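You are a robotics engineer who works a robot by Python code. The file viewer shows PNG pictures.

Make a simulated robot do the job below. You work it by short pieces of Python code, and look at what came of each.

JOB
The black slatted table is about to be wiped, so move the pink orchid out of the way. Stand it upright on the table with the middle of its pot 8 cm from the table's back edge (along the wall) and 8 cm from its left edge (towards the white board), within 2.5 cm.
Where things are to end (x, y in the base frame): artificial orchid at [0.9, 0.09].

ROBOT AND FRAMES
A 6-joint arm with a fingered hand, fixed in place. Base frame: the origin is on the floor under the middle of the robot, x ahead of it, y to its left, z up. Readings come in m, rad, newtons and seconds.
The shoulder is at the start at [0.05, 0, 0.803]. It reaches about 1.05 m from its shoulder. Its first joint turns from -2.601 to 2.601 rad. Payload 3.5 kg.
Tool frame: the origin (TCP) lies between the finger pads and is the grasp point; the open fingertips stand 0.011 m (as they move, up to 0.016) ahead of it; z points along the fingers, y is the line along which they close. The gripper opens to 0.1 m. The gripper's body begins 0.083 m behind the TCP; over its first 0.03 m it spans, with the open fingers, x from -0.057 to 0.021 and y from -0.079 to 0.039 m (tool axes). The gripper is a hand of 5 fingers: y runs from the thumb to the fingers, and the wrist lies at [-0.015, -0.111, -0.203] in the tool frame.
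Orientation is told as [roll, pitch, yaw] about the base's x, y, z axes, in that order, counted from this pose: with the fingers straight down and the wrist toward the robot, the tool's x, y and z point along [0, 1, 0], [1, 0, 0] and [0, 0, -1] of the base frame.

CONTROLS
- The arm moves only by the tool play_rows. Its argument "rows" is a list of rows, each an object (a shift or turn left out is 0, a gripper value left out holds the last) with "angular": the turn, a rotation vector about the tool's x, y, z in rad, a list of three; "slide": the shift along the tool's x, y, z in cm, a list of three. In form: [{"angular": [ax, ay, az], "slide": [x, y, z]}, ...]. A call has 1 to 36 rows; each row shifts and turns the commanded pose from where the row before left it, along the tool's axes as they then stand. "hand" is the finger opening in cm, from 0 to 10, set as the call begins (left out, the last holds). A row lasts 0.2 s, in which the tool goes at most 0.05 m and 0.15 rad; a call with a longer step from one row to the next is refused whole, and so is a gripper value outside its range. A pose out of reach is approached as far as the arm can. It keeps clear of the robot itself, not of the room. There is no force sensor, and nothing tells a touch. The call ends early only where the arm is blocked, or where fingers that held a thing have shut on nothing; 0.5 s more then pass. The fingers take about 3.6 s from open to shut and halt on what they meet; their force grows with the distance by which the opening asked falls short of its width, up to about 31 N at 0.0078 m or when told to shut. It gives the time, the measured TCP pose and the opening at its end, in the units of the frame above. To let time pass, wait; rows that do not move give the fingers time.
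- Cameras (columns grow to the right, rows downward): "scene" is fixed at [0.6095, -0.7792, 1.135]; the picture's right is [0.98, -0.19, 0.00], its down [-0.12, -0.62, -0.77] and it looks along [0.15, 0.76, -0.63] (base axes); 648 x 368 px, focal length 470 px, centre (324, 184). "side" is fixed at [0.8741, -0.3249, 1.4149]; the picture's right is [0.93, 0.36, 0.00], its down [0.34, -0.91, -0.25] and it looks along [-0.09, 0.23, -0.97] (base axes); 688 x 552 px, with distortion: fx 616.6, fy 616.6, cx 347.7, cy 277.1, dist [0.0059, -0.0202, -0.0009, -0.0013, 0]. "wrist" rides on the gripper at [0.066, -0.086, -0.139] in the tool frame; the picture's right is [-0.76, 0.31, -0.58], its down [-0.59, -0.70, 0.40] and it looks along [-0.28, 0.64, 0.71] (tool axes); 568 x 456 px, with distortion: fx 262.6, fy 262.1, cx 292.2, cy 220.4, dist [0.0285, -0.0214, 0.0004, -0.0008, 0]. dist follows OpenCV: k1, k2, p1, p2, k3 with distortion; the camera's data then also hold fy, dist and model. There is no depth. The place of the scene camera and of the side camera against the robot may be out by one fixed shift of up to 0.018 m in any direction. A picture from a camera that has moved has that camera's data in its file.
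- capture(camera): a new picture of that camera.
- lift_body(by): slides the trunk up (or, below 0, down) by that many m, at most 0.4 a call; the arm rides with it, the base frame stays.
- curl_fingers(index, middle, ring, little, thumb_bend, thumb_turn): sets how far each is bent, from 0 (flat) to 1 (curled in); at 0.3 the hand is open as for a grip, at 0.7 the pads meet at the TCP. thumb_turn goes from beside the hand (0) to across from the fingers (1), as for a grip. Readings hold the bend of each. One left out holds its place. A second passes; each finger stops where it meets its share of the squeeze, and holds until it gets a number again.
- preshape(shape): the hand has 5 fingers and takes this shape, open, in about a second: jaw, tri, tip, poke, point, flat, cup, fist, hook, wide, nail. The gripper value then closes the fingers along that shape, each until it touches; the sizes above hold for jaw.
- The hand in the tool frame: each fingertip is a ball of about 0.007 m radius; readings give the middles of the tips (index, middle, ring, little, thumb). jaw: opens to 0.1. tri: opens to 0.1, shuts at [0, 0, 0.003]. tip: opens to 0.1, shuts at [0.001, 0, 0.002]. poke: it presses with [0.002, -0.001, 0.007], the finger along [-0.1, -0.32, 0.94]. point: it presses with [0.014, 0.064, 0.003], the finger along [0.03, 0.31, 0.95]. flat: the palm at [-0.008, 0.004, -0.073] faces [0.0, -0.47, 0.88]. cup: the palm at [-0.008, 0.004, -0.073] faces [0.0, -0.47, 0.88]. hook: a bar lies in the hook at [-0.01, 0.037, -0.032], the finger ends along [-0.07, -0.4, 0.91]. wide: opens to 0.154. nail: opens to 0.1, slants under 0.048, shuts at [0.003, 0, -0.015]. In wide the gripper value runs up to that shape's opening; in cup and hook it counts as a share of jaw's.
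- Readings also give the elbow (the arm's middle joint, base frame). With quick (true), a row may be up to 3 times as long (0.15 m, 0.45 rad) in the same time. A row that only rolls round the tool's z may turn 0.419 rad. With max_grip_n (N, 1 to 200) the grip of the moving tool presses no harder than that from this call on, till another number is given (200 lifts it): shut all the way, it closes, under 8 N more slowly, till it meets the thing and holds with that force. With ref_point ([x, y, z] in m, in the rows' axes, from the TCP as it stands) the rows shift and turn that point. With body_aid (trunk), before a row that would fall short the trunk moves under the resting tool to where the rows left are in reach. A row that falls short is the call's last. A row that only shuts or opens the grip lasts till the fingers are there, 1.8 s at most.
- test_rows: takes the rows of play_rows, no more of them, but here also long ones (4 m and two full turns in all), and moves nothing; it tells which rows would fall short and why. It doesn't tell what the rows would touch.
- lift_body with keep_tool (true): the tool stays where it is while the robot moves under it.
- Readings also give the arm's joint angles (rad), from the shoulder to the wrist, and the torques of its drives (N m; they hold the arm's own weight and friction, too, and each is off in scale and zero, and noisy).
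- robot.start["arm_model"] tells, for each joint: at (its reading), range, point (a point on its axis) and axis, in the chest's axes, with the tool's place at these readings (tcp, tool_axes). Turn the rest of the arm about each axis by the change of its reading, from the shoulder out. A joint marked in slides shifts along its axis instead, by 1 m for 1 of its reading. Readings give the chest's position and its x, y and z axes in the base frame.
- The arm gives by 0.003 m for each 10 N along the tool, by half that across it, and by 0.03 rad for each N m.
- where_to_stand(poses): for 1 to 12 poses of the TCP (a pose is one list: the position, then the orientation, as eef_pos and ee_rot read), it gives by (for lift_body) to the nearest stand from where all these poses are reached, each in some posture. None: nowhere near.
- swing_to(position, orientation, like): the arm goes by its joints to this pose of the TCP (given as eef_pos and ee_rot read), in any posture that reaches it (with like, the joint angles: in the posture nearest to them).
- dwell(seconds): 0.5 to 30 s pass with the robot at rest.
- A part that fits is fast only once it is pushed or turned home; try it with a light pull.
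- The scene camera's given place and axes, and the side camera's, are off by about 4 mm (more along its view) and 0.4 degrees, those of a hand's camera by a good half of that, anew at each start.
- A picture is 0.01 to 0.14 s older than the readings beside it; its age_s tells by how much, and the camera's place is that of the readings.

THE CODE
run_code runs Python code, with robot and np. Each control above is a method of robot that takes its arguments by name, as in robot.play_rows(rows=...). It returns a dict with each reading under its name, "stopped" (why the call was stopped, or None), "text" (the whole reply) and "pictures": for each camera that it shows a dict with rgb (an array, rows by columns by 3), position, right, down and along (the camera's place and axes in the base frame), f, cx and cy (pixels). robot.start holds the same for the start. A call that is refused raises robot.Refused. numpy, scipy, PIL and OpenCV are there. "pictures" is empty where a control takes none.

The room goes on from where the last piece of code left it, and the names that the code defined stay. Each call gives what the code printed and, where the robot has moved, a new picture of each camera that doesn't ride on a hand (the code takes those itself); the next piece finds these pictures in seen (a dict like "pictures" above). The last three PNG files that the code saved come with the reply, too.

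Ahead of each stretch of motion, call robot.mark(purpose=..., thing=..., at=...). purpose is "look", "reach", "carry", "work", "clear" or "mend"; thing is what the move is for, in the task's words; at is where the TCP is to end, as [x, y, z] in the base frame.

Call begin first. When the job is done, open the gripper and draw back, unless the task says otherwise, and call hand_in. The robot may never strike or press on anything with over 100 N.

Request:
begin()

```text
The code runs in /workdir/runs/start0.
time: 0.0
eef_pos: [0.7245, 0.1684, 0.6602]
ee_rot: [-0.003, 0.0, 0.001]
finger_gap: 0.1001
shape: jaw
bend: [0.3, 0.3, 0.3, 0.3, 0.3, 0.98]
fingertips: [[0.0058, 0.0557, 0.0001], [-0.0107, 0.0568, 0.0031], [-0.0276, 0.057, 0.0002], [-0.0433, 0.0532, -0.0219], [0.0, -0.0579, 0.0031]]
joint angles: [-0.264, 1.676, 0.0, 0.106, -0.182, -1.054, 0.304]
joint torques: [0.4, 16.27, -0.43, 5.43, -0.38, 0.85, -0.07]
elbow: [0.5185, 0.1226, 0.8565]
trunk travel left (down, up): [-0.298, 0.412]
chest position: [0.0006, 0.0009, 0.8017]
chest axes: [[1.0, -0.0002, -0.0008], [0.0002, 1.0, -0.001], [0.0008, 0.001, 1.0]]
at 0 s; pictures: scene, side
```

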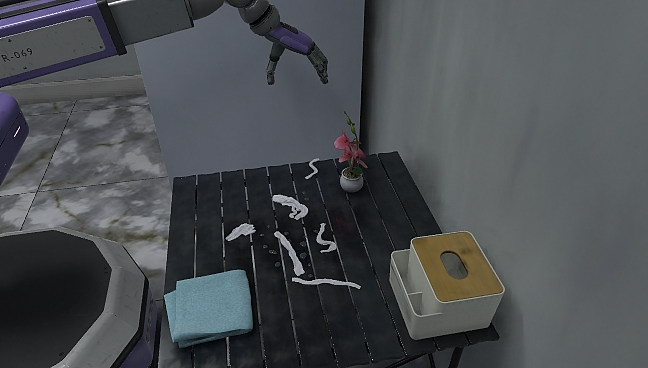

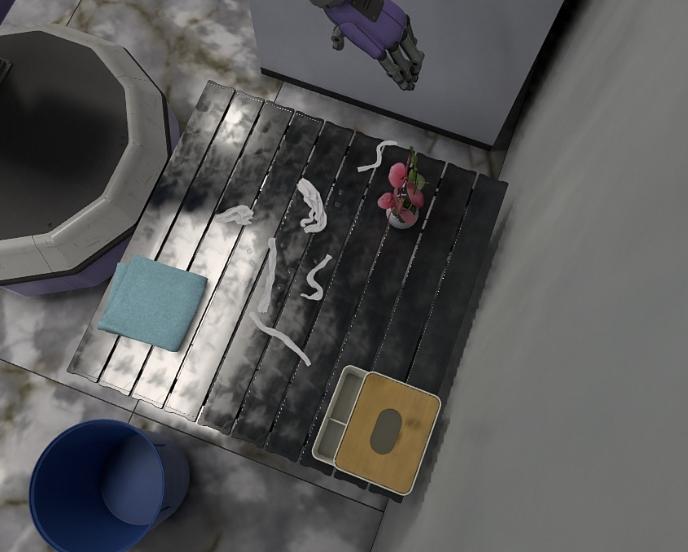

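```python
from PIL import Image
import cv2
print(robot.start.keys())
print(robot.start['arm_model'])
P=robot.start['pictures']
for k,v in P.items():
    print(k,{a:b for a,b in v.items() if a!='rgb'})
def crop(p,box,s,name):
    im=Image.fromarray(p['rgb']).crop(box); im=im.resize((im.width*s,im.height*s),Image.BICUBIC); im.save(name)
crop(P['scene'],(300,95,420,215),8,'a.png')
crop(P['side'],(350,125,520,255),6,'b.png')
w=robot.capture(camera='wrist')
W0=w['pictures']['wrist']
print({a:b for a,b in W0.items() if a!='rgb'})
Image.fromarray(W0['rgb']).resize((1136,912),Image.BICUBIC).save('c.png')
```

```text
dict_keys(['stopped', 'text', 'time', 'eef_pos', 'ee_rot', 'finger_gap', 'shape', 'bend', 'fingertips', 'joint angles', 'joint torques', 'elbow', 'trunk travel left (down, up)', 'chest position', 'chest axes', 'pictures', 'arm_model'])
{'at': [-0.26424, 1.67604, 0.0, 0.10629, -0.18186, -1.05418, 0.30334], 'range': [[-2.56563, 2.56563], [0.66323, 2.40855], [0.0, 0.0], [0.0, 0.33161], [-2.86234, 2.86234], [-2.00713, 2.00713], [-3.00197, 3.00197]], 'point': [[0.0495, -0.0007, -0.1296], [0.0494, -0.0008, 0.0004], [0.3949, 0.0926, 0.0385], [0.5161, 0.1254, 0.0519], [0.5161, 0.1254, 0.0519], [0.6121, 0.1514, 0.0625], [0.6512, 0.1514, 0.0106]], 'axis': [[0.0008, 0.001, -1.0], [0.2612, -0.9653, -0.0008], [0.0, 0.0, 0.0], [0.9599, 0.2596, 0.106], [0.9599, 0.2596, 0.106], [0.2384, -0.9545, 0.1791], [0.6025, 0.0008, -0.7981]], 'slides': [False, False, False, True, False, False, False], 'tcp': [0.7235, 0.1666, -0.1403], 'tool_axes': [[0.0001, 1.0, 0.001], [1.0, -0.0001, 0.0008], [0.0008, 0.001, -1.0]]}
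scene {'position': array([ 0.6095, -0.7792,  1.135 ]), 'right': array([ 0.9817, -0.1902,  0.    ]), 'down': array([-0.1207, -0.6231, -0.7727]), 'along': array([ 0.147 ,  0.7586, -0.6347]), 'f': 470.3, 'cx': 324.0, 'cy': 184.0, 'age_s': 0.053}
wrist {'position': array([0.6392, 0.2335, 0.7989]), 'right': array([ 0.3074, -0.7563,  0.5774]), 'down': array([-0.7041, -0.589 , -0.3967]), 'along': array([ 0.6402, -0.2846, -0.7135]), 'f': 262.6, 'cx': 292.2, 'cy': 220.4, 'fy': 262.1, 'dist': array([ 0.0285, -0.0214,  0.0004, -0.0008,  0.    ]), 'model': 'radial', 'age_s': 0.053}
side {'position': array([ 0.8741, -0.3249,  1.4149]), 'right': array([0.9347, 0.3554, 0.    ]), 'down': array([ 0.3442, -0.9053, -0.2489]), 'along': array([-0.0885,  0.2326, -0.9685]), 'f': 616.6, 'cx': 347.7, 'cy': 277.1, 'fy': 616.6, 'dist': array([ 0.0059, -0.0202, -0.0009, -0.0013,  0.    ]), 'model': 'radial', 'age_s': 0.03}
{'position': array([0.6392, 0.2335, 0.7989]), 'right': array([ 0.3074, -0.7563,  0.5774]), 'down': array([-0.7041, -0.589 , -0.3967]), 'along': array([ 0.6402, -0.2846, -0.7135]), 'f': 262.6, 'cx': 292.2, 'cy': 220.4, 'fy': 262.1, 'dist': array([ 0.0285, -0.0214,  0.0004, -0.0008,  0.    ]), 'model': 'radial', 'age_s': 0.053}
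at 0 s; pictures: a.png, b.png, c.png
```

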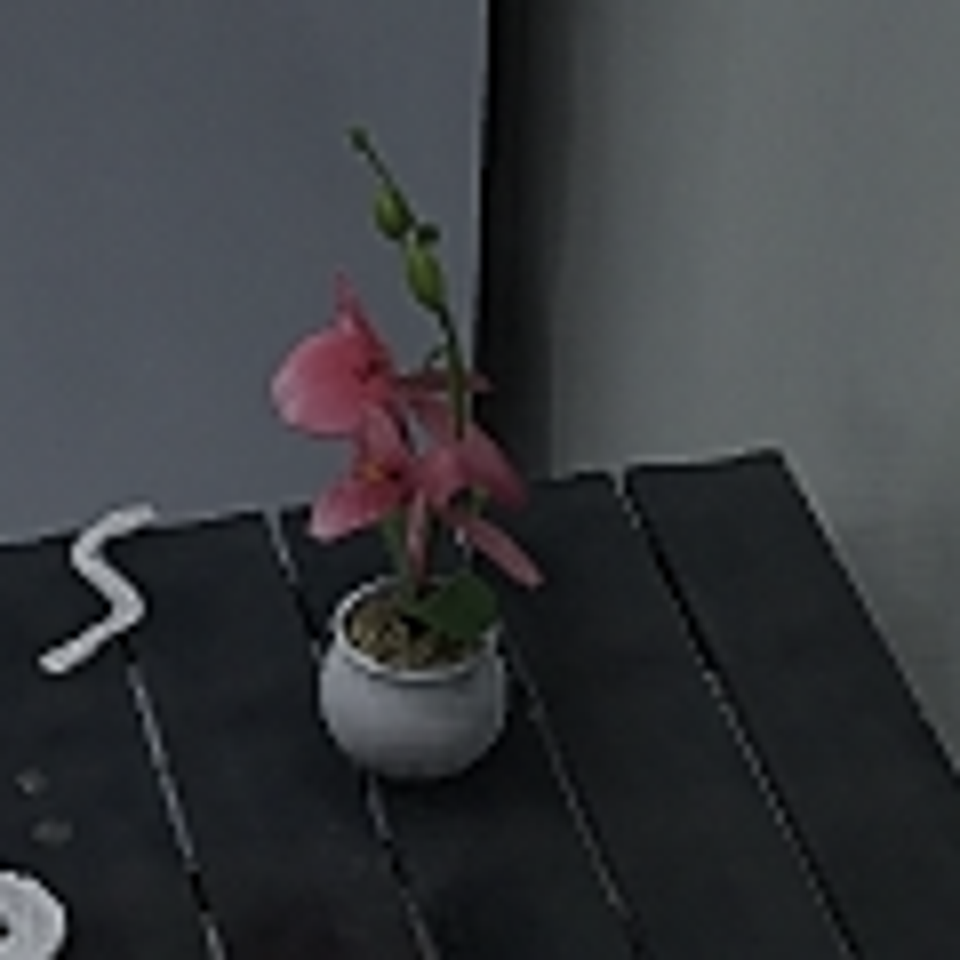

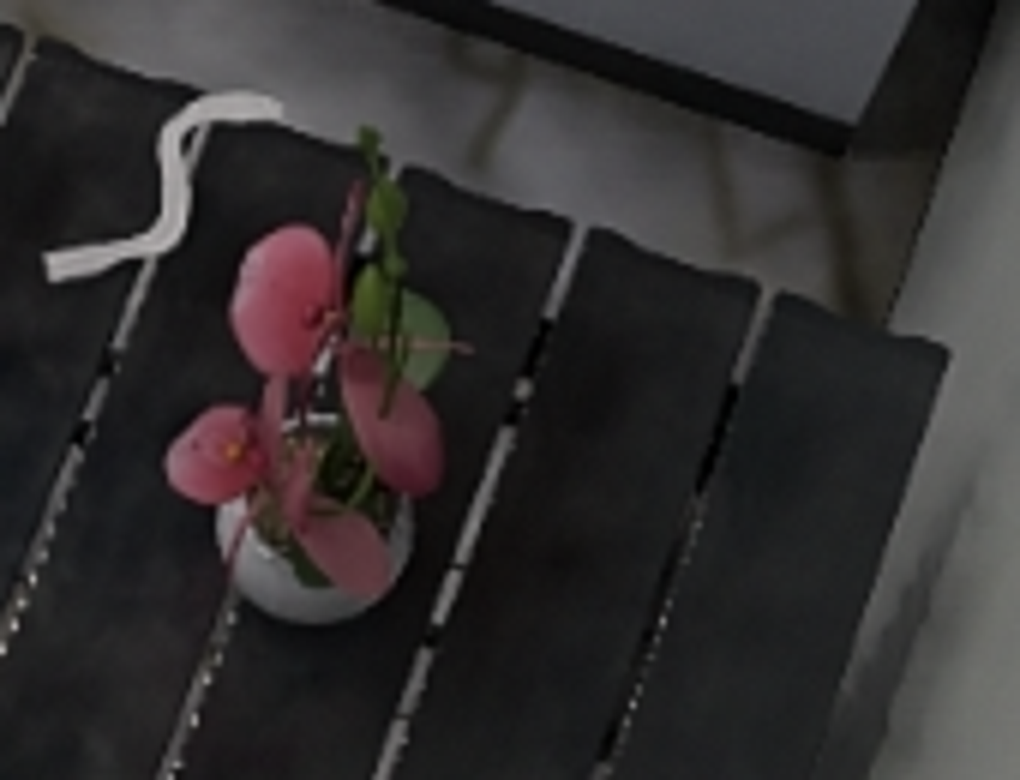

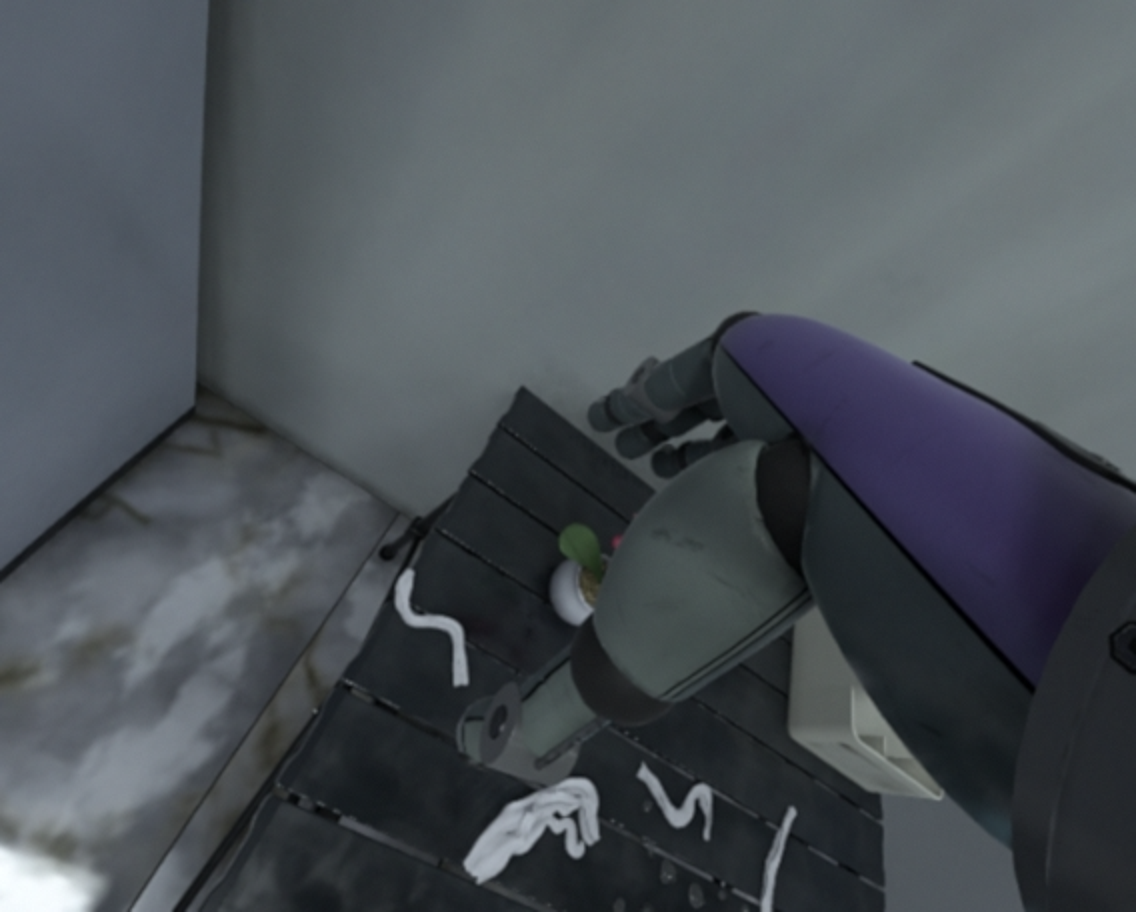

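```python
def ray(p,uv):
    fx=p['f'];fy=p.get('fy',fx)
    if 'dist' in p:
        K=np.array([[fx,0,p['cx']],[0,fy,p['cy']],[0,0,1]])
        x,y=cv2.undistortPoints(np.array([[uv]],float),K,np.array(p['dist']))[0,0]
    else: x,y=(uv[0]-p['cx'])/fx,(uv[1]-p['cy'])/fy
    d=x*p['right']+y*p['down']+p['along']
    return np.array(p['position']),d/np.linalg.norm(d)
def proj(p,X):
    X=np.atleast_2d(X).astype(float)-p['position']
    c=np.stack([X@p['right'],X@p['down'],X@p['along']],1)
    fx=p['f'];fy=p.get('fy',fx)
    K=np.array([[fx,0,p['cx']],[0,fy,p['cy']],[0,0,1]])
    return cv2.projectPoints(c,np.zeros(3),np.zeros(3),K,np.array(p.get('dist',np.zeros(5)),float))[0][:,0]
def tri(*obs):
    A=np.zeros((3,3));b=np.zeros(3);R=[]
    for p,uv in obs:
        o,d=ray(p,uv);M=np.eye(3)-np.outer(d,d);A+=M;b+=M@o;R.append((o,M))
    X=np.linalg.solve(A,b)
    return X.round(4),[round(float(np.linalg.norm(M@(X-o))),4) for o,M in R]
def onz(p,uv,z):
    o,d=ray(p,uv);return (o+d*(z-o[2])/d[2]).round(4)
S=P['scene'];D=P['side']
sa=lambda x,y:(300+x/8,95+y/8)
db=lambda x,y:(350+x/6,125+y/6)
wc=lambda x,y:(x/2,y/2)
F={'corner':(sa(780,452),db(948,347),wc(523,386)),
'gap1':(sa(618,470),db(770,290),wc(500,424)),
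'gap3':(sa(270,512),db(397,165),wc(436,528)),
'strip end':(sa(48,665),db(50,268),wc(461,685)),
'strip end2':(sa(153,513),db(282,110),wc(410,571)),
'pot':(sa(412,690),db(315,525),wc(582,590)),
'rim':(sa(418,628),db(316,495),None),
'top':(sa(358,137),db(368,138),None),
'bud':(sa(392,212),db(386,205),None),
'bud2':(sa(425,275),db(371,300),None),
'fl1':(sa(370,372),db(322,318),None),
'fl2':(sa(373,470),db(234,451),None),
'petal1':(sa(320,385),db(280,300),None),
'petalR':(sa(495,465),db(395,425),None),
'petalF':(sa(505,555),db(345,555),None),
}
for k,(a,b,c) in F.items():
    print(k,tri((S,a),(D,b)), tri((S,a),(D,b),(W0,c)) if c else '')
print('FL',tri((S,(174,177)),(D,(209,80))))
print('BR',tri((S,(499,338)),(D,(402,502))))
print('leaf',tri((D,db(410,335)),(W0,wc(578,542))))
Image.fromarray(S['rgb']).resize((1296,736),Image.BICUBIC).save('a.png')
Image.fromarray(D['rgb']).resize((1376,1104),Image.BICUBIC).save('b.png')
crop(W0,(240,230,340,330),8,'c.png')
```

```text
corner (array([0.9852, 0.1674, 0.4234]), [0.0028, 0.0028]) (array([0.9844, 0.166 , 0.4242]), [0.003, 0.0028, 0.0015])
gap1 (array([0.931 , 0.1661, 0.4243]), [0.0019, 0.0019]) (array([0.9305, 0.1658, 0.424 ]), [0.0022, 0.0017, 0.0013])
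gap3 (array([0.8167, 0.1655, 0.4237]), [0.0012, 0.0012]) (array([0.8159, 0.1661, 0.4224]), [0.0021, 0.0007, 0.0019])
strip end (array([0.7341, 0.0976, 0.4273]), [0.0013, 0.0013]) (array([0.7316, 0.097 , 0.4269]), [0.0035, 0.0018, 0.0049])
strip end2 (array([0.7796, 0.169 , 0.426 ]), [0.0011, 0.0011]) (array([0.778 , 0.1675, 0.4265]), [0.0023, 0.0017, 0.0033])
pot (array([0.8328, 0.0438, 0.4453]), [0.0015, 0.0015]) (array([0.8308, 0.0427, 0.4451]), [0.0031, 0.0018, 0.004])
rim (array([0.8321, 0.0421, 0.4701]), [0.0025, 0.0025]) 
top (array([0.8193, 0.0757, 0.6132]), [0.0013, 0.0013]) 
bud (array([0.828 , 0.0713, 0.5915]), [0.0017, 0.0017]) 
bud2 (array([0.8324, 0.05  , 0.5842]), [0.0016, 0.0016]) 
fl1 (array([0.8203, 0.0569, 0.5496]), [0.0012, 0.0012]) 
fl2 (array([0.8117, 0.0167, 0.546 ]), [0.0015, 0.0015]) 
petal1 (array([0.8077, 0.0604, 0.5443]), [0.0005, 0.0005]) 
petalR (array([0.8499, 0.0447, 0.5242]), [0.0054, 0.0054]) 
petalF (array([0.8469, 0.0108, 0.5173]), [0.0027, 0.0027]) 
FL (array([0.4209, 0.1665, 0.4245]), [0.0013, 0.0013])
BR (array([ 0.9883, -0.3886,  0.4202]), [0.0022, 0.0022])
leaf (array([0.8363, 0.0848, 0.4907]), [0.0037, 0.0037])
at 0 s; pictures: a.png, b.png, c.png
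```

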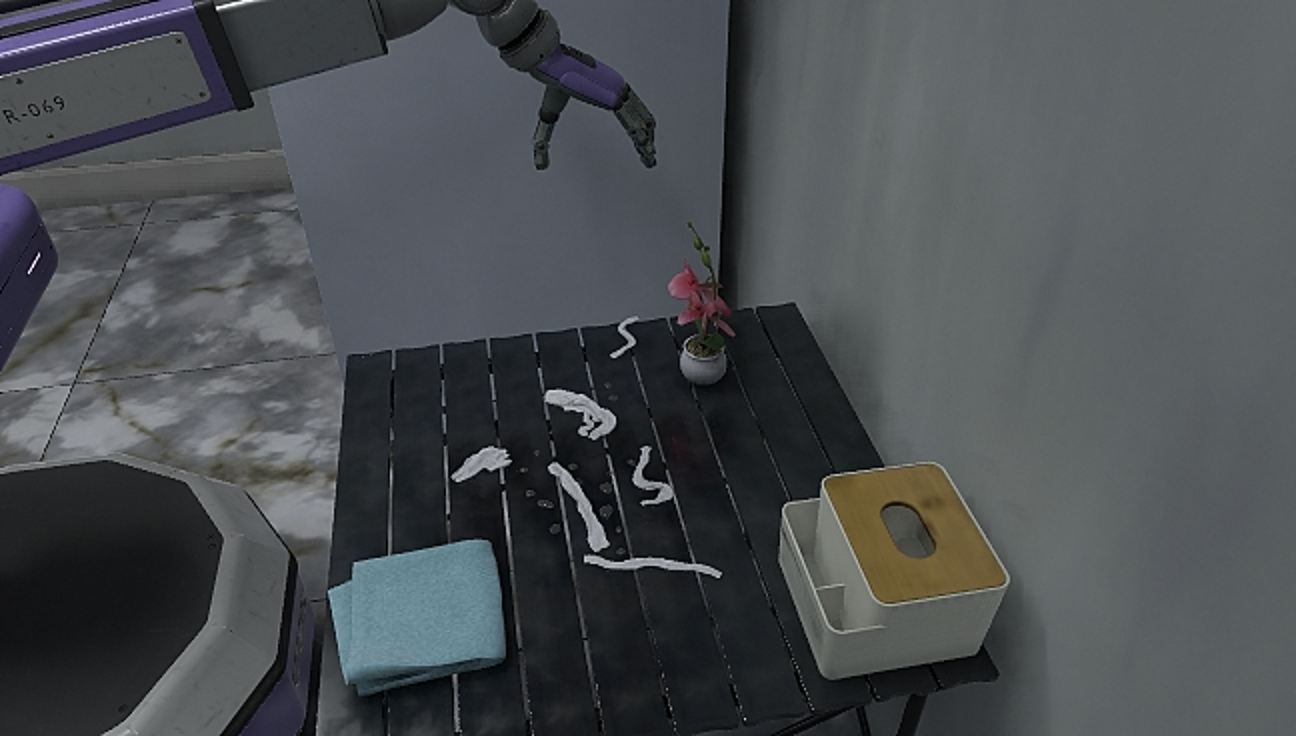

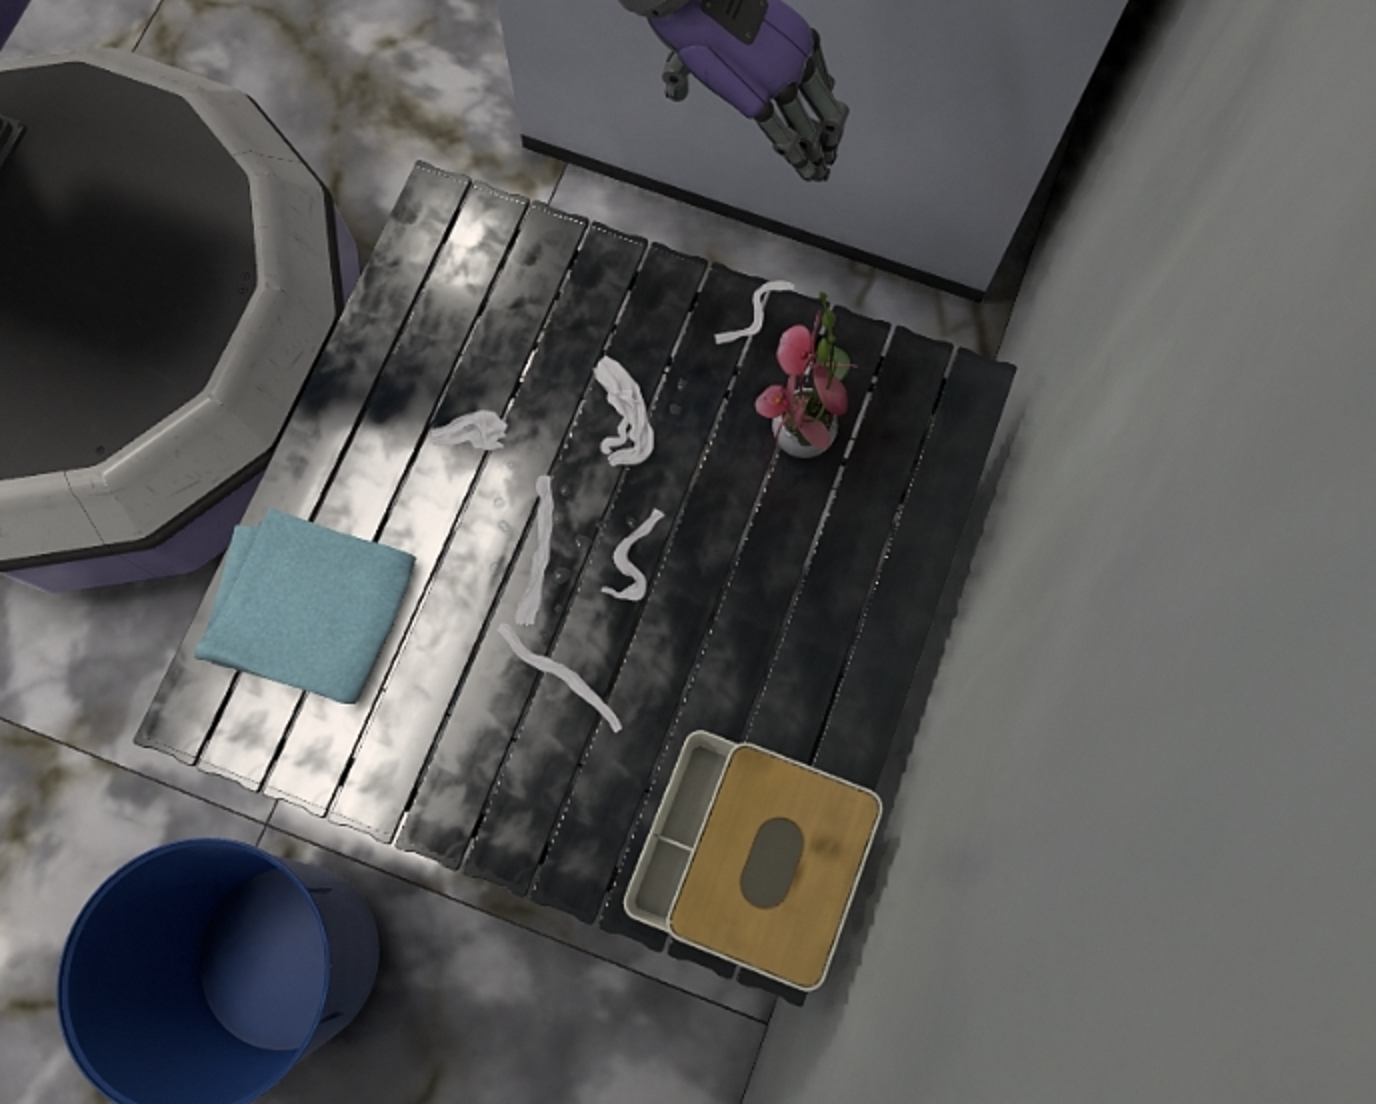

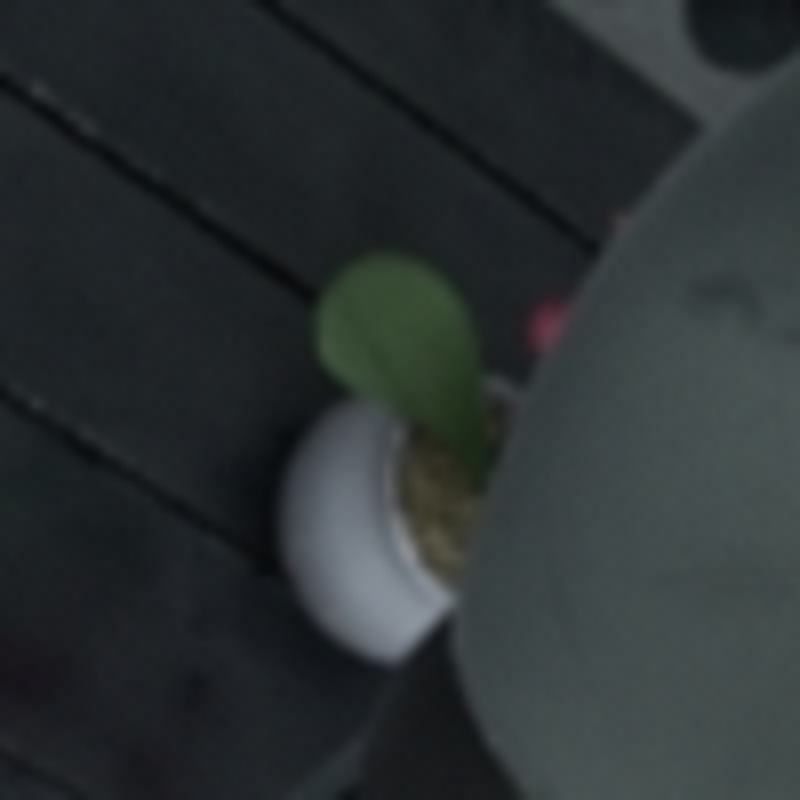

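```python
from scipy.spatial.transform import Rotation as Rot
from PIL import ImageDraw
R0=np.array([[0,1,0],[1,0,0],[0,0,-1.]]).T
def Rof(r): return Rot.from_euler('xyz',r['ee_rot']).as_matrix()@R0
def eul(R): return Rot.from_matrix(R@R0.T).as_euler('xyz')
def tips(r): return np.array(r['eef_pos'])+np.array(r['fingertips'])@Rof(r).T
def avg(cam,n=6):
    ps=[robot.capture(camera=cam)['pictures'][cam] for i in range(n)]
    p=dict(ps[-1]);p['rgb']=np.mean([q['rgb'] for q in ps],0).astype(np.uint8);return p
def view(p,box,s,pts=None,gam=0.7,r=2):
    a=(255*(p['rgb']/255.)**gam).astype(np.uint8)
    im=Image.fromarray(a).crop(box); im=im.resize((im.width*s,im.height*s),Image.BICUBIC)
    if pts is not None:
        d=ImageDraw.Draw(im)
        for u,v in proj(p,pts):
            x,y=(u-box[0])*s,(v-box[1])*s
            d.ellipse([x-r,y-r,x+r,y+r],fill=(255,255,0))
    return im
def cat(ims,name):
    o=Image.new('RGB',(sum(i.width for i in ims),max(i.height for i in ims)));x=0
    for i in ims:o.paste(i,(x,0));x+=i.width
    o.save(name)
S=avg('scene');D=avg('side')
T=tips(robot.start)
cat([view(S,(255,20,345,100),7,T),view(D,(325,10,435,100),7,T)],'a.png')
view(W0,(200,130,420,410),4,T).save('b.png')
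cat([view(S,(325,105,380,200),10),view(D,(370,140,435,235),10)],'c.png')
print(onz(D,(262,72),0),onz(D,(491,150),0),onz(W0,(98,205),0),onz(W0,(200,257),0),onz(D,(384,511),0))
```

```text
[0.3432 0.4481 0.    ] [0.9634 0.4491 0.    ] [0.9669 0.4511 0.    ] [0.9972 0.1494 0.    ] [ 1.0037 -0.4448  0.    ]
at 0 s; pictures: a.png, b.png, c.png
```

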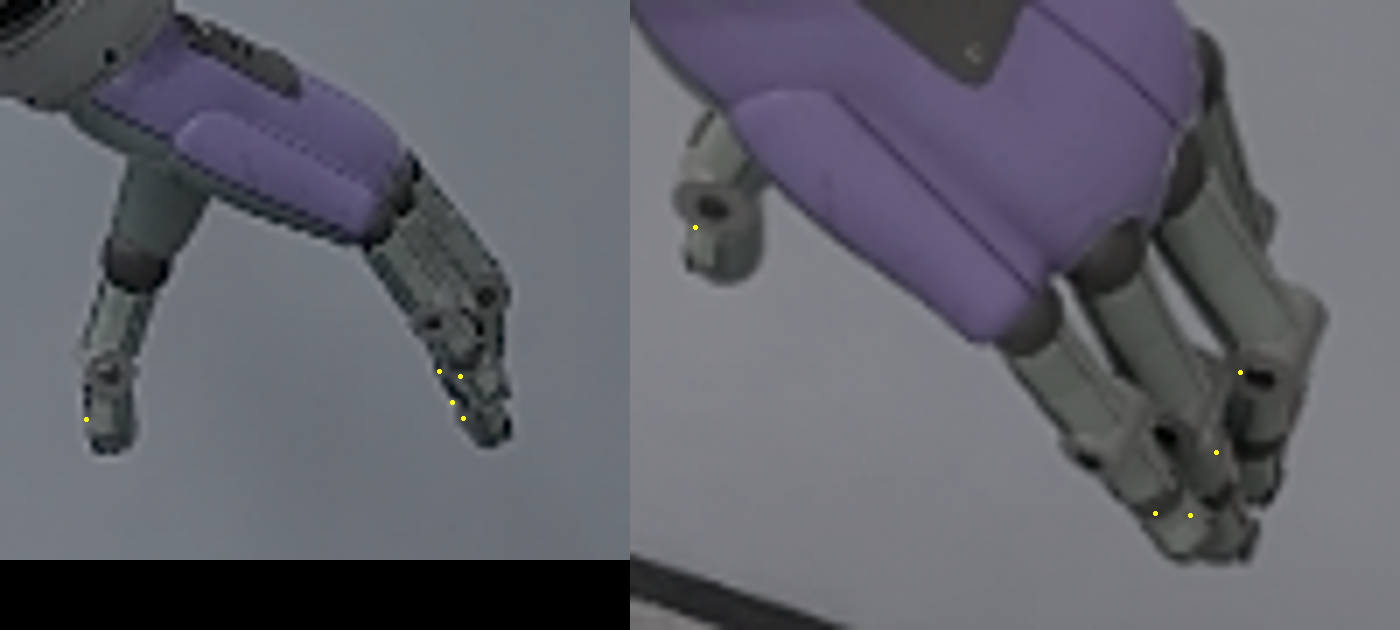

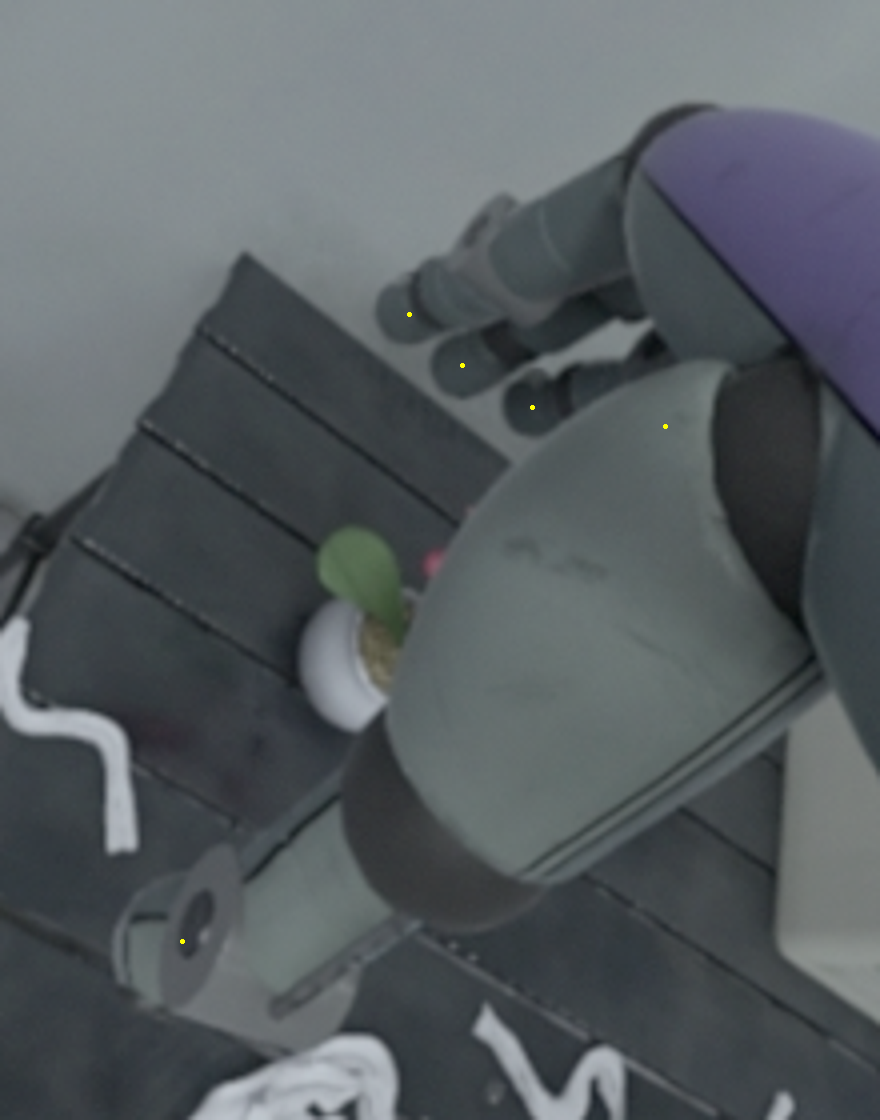

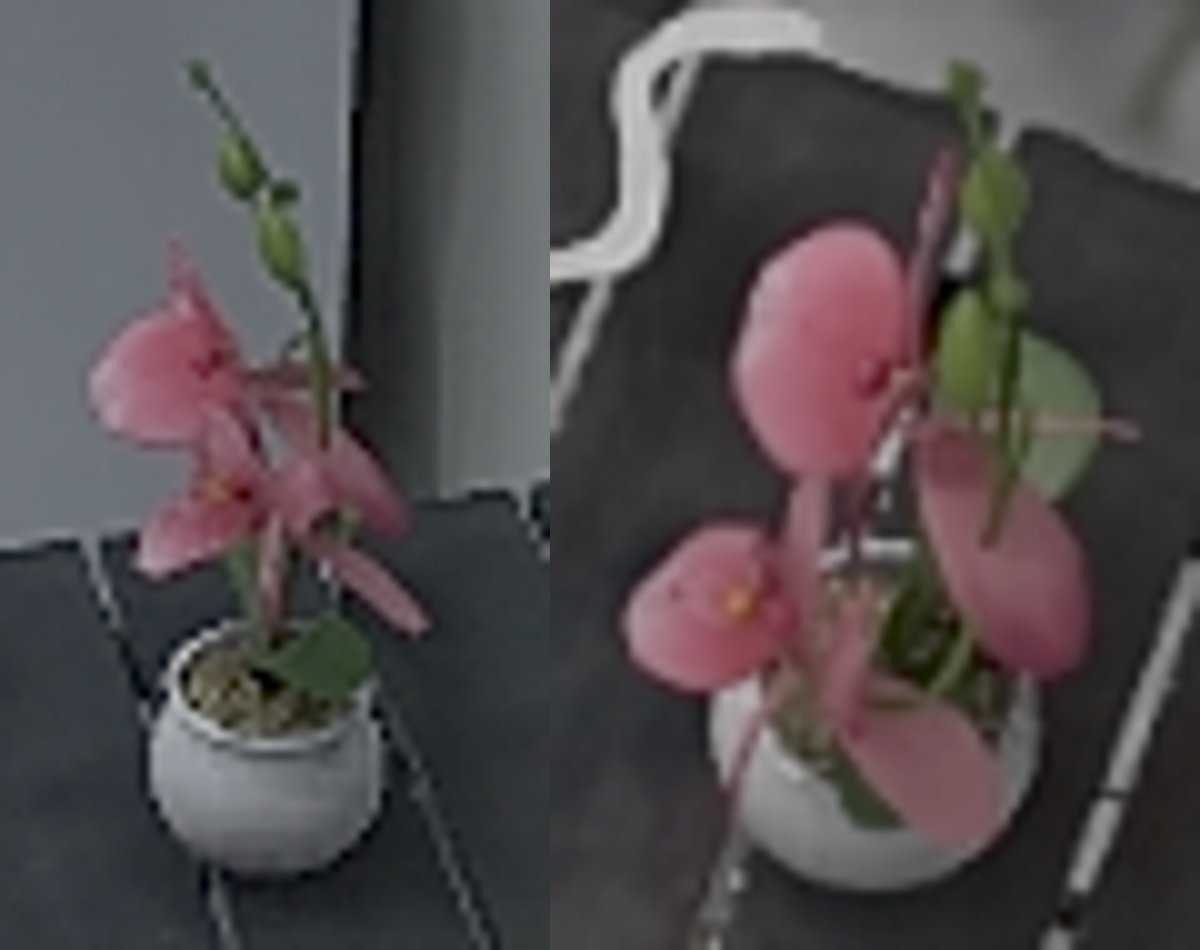

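```python
from scipy.optimize import least_squares
def adj(p,x):
    q=dict(p);Rm=Rot.from_rotvec(x[3:6]).as_matrix()
    q['position']=p['position']+x[:3]
    for k in('right','down','along'):q[k]=Rm@p[k]
    return q
feat=[dict(zip('SDW',F[k])) for k in('corner','gap1','gap3','strip end','strip end2')]
feat+=[dict(S=(173.5,177.3),D=(208.7,80)),dict(S=(499.5,339),D=(402,502.5))]
floor=[dict(D=(491,150),W=(98,205))]
known=[(T[4],'S',(255+110/7,20+432/7)),(T[2],'S',(255+489/7,20+428/7)),(T[4],'D',(325+(724-630)/7,10+253/7)),(T[3],'D',(325+(1185-630)/7,10+538/7)),(T[2],'D',(325+(1226-630)/7,10+540/7))]
def res(x):
    C=dict(S=adj(S,x[3:9]),D=adj(D,x[9:15]),W=adj(W0,x[15:21]));zt=x[21]
    r=[x[:3]/0.01,(x[3:6]-x[:3])/0.003,x[6:9]/0.005,(x[9:12]-x[:3])/0.003,x[12:15]/0.005,x[15:18]/0.002,x[18:21]/0.004]
    for i,f in enumerate(feat+floor):
        X=np.r_[x[22+2*i:24+2*i],(zt+(0.002 if i in(3,4) else 0)) if i<len(feat) else 0]
        for c,uv in f.items(): r.append((proj(C[c],X)[0]-uv)/0.7)
    for X,c,uv in known:r.append((proj(C[c],X)[0]-uv)/0.8)
    return np.concatenate(r)
x0=np.r_[np.zeros(21),0.424,np.concatenate([onz(D,f['D'],0.424)[:2] for f in feat]+[onz(D,f['D'],0)[:2] for f in floor])]
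o=least_squares(res,x0);x=o.x
np.set_printoptions(precision=4,suppress=True)
print(o.cost,x[:22],x[22:].reshape(-1,2))
xs,xd=x[3:9].copy(),x[9:15].copy()
S1,D1,W1=adj(S,xs),adj(D,xd),adj(W0,x[15:21])
s2=lambda x,y:(325+x/10,105+y/10); d2=lambda x,y:(370+(x-550)/10,140+y/10)
G={'pot':(s2(266,770),d2(876,725)),'rim':(s2(272,685),d2(878,680)),'leafR':(s2(335,700),d2(880,825)),'thin':(s2(272,640),d2(718,880)),
'fl2 tip':(s2(140,565),d2(632,645)),'fl2 top':(s2(215,400),d2(810,480)),'p1 left':(s2(90,390),d2(733,370)),'p1 low':(s2(150,445),d2(810,478)),'p1 top':(s2(175,235),d2(948,150)),'pF tip':(s2(425,630),d2(975,845)),'pR tip':(s2(405,530),d2(1055,675)),'thinR':(s2(362,382),d2(1138,430)),'top':(s2(197,70),d2(963,75))}
PL={}
for k,(a,b) in G.items():
    PL[k],e=tri((S1,a),(D1,b));print(k,PL[k],e)
print(tri((D1,db(410,335)),(W1,wc(578,542))))
```

```text
6.8501574553895885 [-0.0083  0.0001  0.0071 -0.0077  0.0018  0.0056 -0.0014  0.0008  0.0001
 -0.0097 -0.0015  0.0092 -0.0015 -0.0032 -0.0026  0.0004  0.0006 -0.0006
 -0.0009  0.0028  0.0022  0.4276] [[ 0.9782  0.1674]
 [ 0.9245  0.1669]
 [ 0.8102  0.1668]
 [ 0.7261  0.0982]
 [ 0.7727  0.1684]
 [ 0.4121  0.1671]
 [ 0.9804 -0.3917]
 [ 0.9621  0.4504]]
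pot [0.8259 0.0443 0.4469] [0.0003, 0.0003]
rim [0.8251 0.0409 0.4749] [0.0006, 0.0006]
leafR [0.8331 0.0121 0.4913] [0.0006, 0.0006]
thin [ 0.812  -0.0193  0.5341] [0.0032, 0.0032]
fl2 tip [0.7884 0.0104 0.536 ] [0.0016, 0.0016]
fl2 top [0.8081 0.0345 0.5605] [0.0001, 0.0001]
p1 left [0.7875 0.052  0.5527] [0.0032, 0.0032]
p1 low [0.8018 0.0459 0.5398] [0.0051, 0.0051]
p1 top [0.8107 0.0886 0.5682] [0.0007, 0.0007]
pF tip [0.8497 0.0056 0.5137] [0.0004, 0.0004]
pR tip [0.8523 0.0342 0.5199] [0.0004, 0.0004]
thinR [0.8513 0.0709 0.535 ] [0.0003, 0.0003]
top [0.8118 0.0765 0.6175] [0.0004, 0.0004]
(array([0.832 , 0.0862, 0.4931]), [0.0016, 0.0016])
at 0 s; pictures: none, as the robot has not moved
```

```python
from scipy.spatial.transform import Slerp
ZT=0.4276
def grip_R(yaw,th,ph):
    yaw,th,ph=np.radians([yaw,th,ph])
    z=np.array([np.cos(th),0,-np.sin(th)]);x_=np.array([np.sin(th),0,np.cos(th)]);y_=np.cross(z,x_)
    x=np.cos(ph)*x_-np.sin(ph)*y_;y=np.sin(ph)*x_+np.cos(ph)*y_
    return Rot.from_euler('z',yaw).as_matrix()@np.c_[x,y,z]
def mkrows(p0,Ra,poses):
    rows=[]
    for p,Rb in poses:
        rows.append(dict(slide=(100*Ra.T@(p-p0)).tolist(),angular=Rot.from_matrix(Ra.T@Rb).as_rotvec().tolist()))
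        p0,Ra=p,Rb
    return rows
def ease(n,k=3):
    w=np.minimum(np.minimum(np.arange(n)+.6,np.arange(n)[::-1]+.6)/k,1);return np.cumsum(w)/w.sum()
def handpts(g):
    a=(0.1-g)/0.046
    L=[]
    def seg(p,q,r):
        for t in np.linspace(0,1,7):L.append(np.r_[np.array(p)*(1-t)+np.array(q)*t,r])
    for xm,xt,dz in((.012,.006,0),(-.009,-.011,.004),(-.029,-.028,0),(-.048,-.043,-.018)):
        pip=((xm+xt)/2,.055-.012*a,-.038+.005*a+dz*.7)
        seg((xm,.024,-.07+dz*.5),pip,.0095);seg(pip,(xt,g/2+.007,dz+.005*a),.007)
    seg((0,-g/2-.008,.003+.003*a),(0,-.057+.012*a,-.022),.009);seg((0,-.057+.012*a,-.022),(0,-.047,-.058),.011);seg((0,-.045,-.068),(.002,-.036,-.095),.018)
    for xx in(.009,-.017,-.043):seg((xx,.02,-.08),(xx,-.045,-.125),.015)
    seg((-.015,-.06,-.135),(-.015,-.111,-.203),.04);L.append([.066,-.086,-.139,.03])
    return np.array(L)
plant=np.array([v for k,v in PL.items() if k not in('pot','rim')]+[[.82,.016,.487],[.818,.087,.492],[.833,.10,.495],[.795,.075,.555],[.795,-.002,.537]])
def clear(p,Rm,g):
    H=handpts(g);X=p+H[:,:3]@Rm.T
    d=np.linalg.norm(X[:,None]-plant[None],axis=2)-H[:,3:4]
    return d.min(0),(X[:,2]-H[:,3]).min()-ZT
pot=np.array([.8255,.043])
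for yaw in(-30,-20,-10,0,20):
    d,t=clear(np.r_[pot,ZT+.036],grip_R(yaw,33,10),.05);print(yaw,(d*1000).round(),round(t,4))
RG=grip_R(-18,33,10);PG=np.r_[pot-0.001*RG[:2,2],ZT+.036]
PRE=PG-0.10*RG[:,2]
p0=np.array(robot.start['eef_pos']);Ra=Rof(robot.start)
sl=Slerp([0,1],Rot.from_matrix([Ra,RG]));print(Rot.from_matrix(Ra.T@RG).magnitude(),PRE,eul(RG))
C=PRE-0.05*RG[:,2]+[0,0,.01]
poses=[((1-s)**2*p0+2*s*(1-s)*C+s*s*PRE,sl(min(s,1)).as_matrix()) for s in ease(18)]
print([round(clear(p,Rm,.1)[0].min(),3) for p,Rm in poses])
rows1=mkrows(p0,Ra,poses)
dlt=np.array([.899-.8255,.0885-.043,0])
print(robot.test_rows(rows=mkrows(p0,Ra,poses+[(PG,RG),(PG+[0,0,.03],RG),(PG+dlt,RG),(PRE+dlt,RG)]))['text'])
print(max(np.linalg.norm(r['angular']) for r in rows1))
```

```text
-30 [18. 49. 30. 51. 28. 30. 51. 46. 56. 62. 72.  7.  8. 13. 32. 37.] 0.005
-20 [14. 44. 26. 49. 28. 30. 55. 43. 53. 65. 72.  4.  9. 19. 36. 34.] 0.005
-10 [11. 39. 21. 47. 30. 31. 57. 39. 51. 69. 73.  2. 12. 25. 41. 30.] 0.005
0 [ 8. 36. 17. 47. 32. 33. 61. 35. 48. 72. 75.  2. 16. 31. 47. 25.] 0.005
20 [ 2. 28.  8. 47. 40. 39. 74. 25. 42. 76. 82.  7. 26. 41. 57. 14.] 0.005
1.9142929538310565 [0.7449 0.0692 0.5181] [ 0.9878 -0.1462 -1.7892]
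[np.float64(0.072), np.float64(0.064), np.float64(0.053), np.float64(0.045), np.float64(0.043), np.float64(0.042), np.float64(0.041), np.float64(0.045), np.float64(0.04), np.float64(0.038), np.float64(0.037), np.float64(0.039), np.float64(0.043), np.float64(0.044), np.float64(0.044), np.float64(0.044), np.float64(0.045), np.float64(0.046)]
every row is in reach
fingertips at the last pose, as now bent (base frame): [[0.81, 0.061, 0.532], [0.803, 0.058, 0.516], [0.79, 0.059, 0.504], [0.766, 0.068, 0.502], [0.833, 0.169, 0.509]]
0.1259403259099382
at 0 s; pictures: scene, side
```

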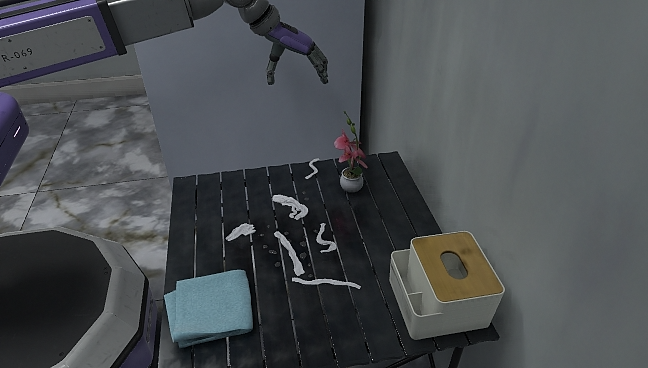

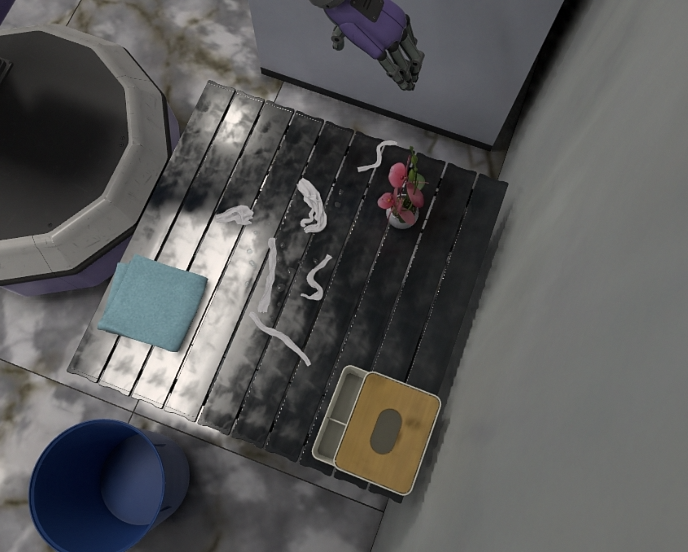

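```python
RG=grip_R(-23,34,10);PG=np.r_[pot-0.001*RG[:2,2],ZT+.036]
PRE=PG-0.09*RG[:,2]
sl=Slerp([0,1],Rot.from_matrix([Ra,RG]))
C=PRE-0.055*RG[:,2]+[0,0,.005]
poses=[((1-s)**2*p0+2*s*(1-s)*C+s*s*PRE,sl(min(s,1)).as_matrix()) for s in ease(18)]
cl=min(clear(p,Rm,.1)[0].min() for p,Rm in poses);print(cl);assert cl>0.028
robot.mark(purpose='reach',thing='pink orchid',at=PG.tolist())
r=robot.play_rows(rows=mkrows(p0,Ra,poses));print(r['text'],PRE,eul(RG))
W2=avg('wrist',3);S2=adj(avg('scene',3),xs);D2=adj(avg('side',3),xd)
def ring(c,z,rad,n=20):
    a=np.linspace(0,2*np.pi,n,endpoint=False);return np.c_[c[0]+rad*np.cos(a),c[1]+rad*np.sin(a),np.full(n,z)]
pts=np.r_[tips(r),ring(pot,.475,.023),ring(pot,.448,.027),[[.9782,.1674,ZT],[.9245,.1669,ZT],[.8102,.1668,ZT]]]
view(W2,(0,0,568,456),2,pts,r=1).save('a.png')
view(S2,(220,60,420,220),5,pts).save('b.png')
view(D2,(260,80,520,280),4,pts).save('c.png')
```

```text
0.029115578198507235
time: 4.8
eef_pos: [0.757, 0.0722, 0.5152]
ee_rot: [0.97, -0.144, -1.873]
finger_gap: 0.1001
shape: jaw
bend: [0.3, 0.3, 0.3, 0.3, 0.3, 0.98]
fingertips: [[0.0058, 0.0557, 0.0001], [-0.0107, 0.0568, 0.0031], [-0.0276, 0.057, 0.0002], [-0.0433, 0.0532, -0.0219], [0.0, -0.0579, 0.0031]]
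joint angles: [-0.4, 1.258, 0.0, 0.176, -1.237, -1.386, 2.901]
joint torques: [-0.04, 16.97, -0.55, -6.02, -1.38, -0.33, -0.17]
elbow: [0.5362, 0.2057, 0.6325]
joints allow a turn about the tool's z of: [0.175, -2.094]
trunk travel left (down, up): [-0.298, 0.412]
chest position: [0.0006, 0.001, 0.8017]
chest axes: [[1.0, 0.0, -0.0008], [0.0, 1.0, -0.0011], [0.0008, 0.0011, 1.0]] [0.7561 0.0725 0.5139] [ 0.9703 -0.1445 -1.8739]
at 5 s; pictures: scene, side, a.png, b.png, c.png
```

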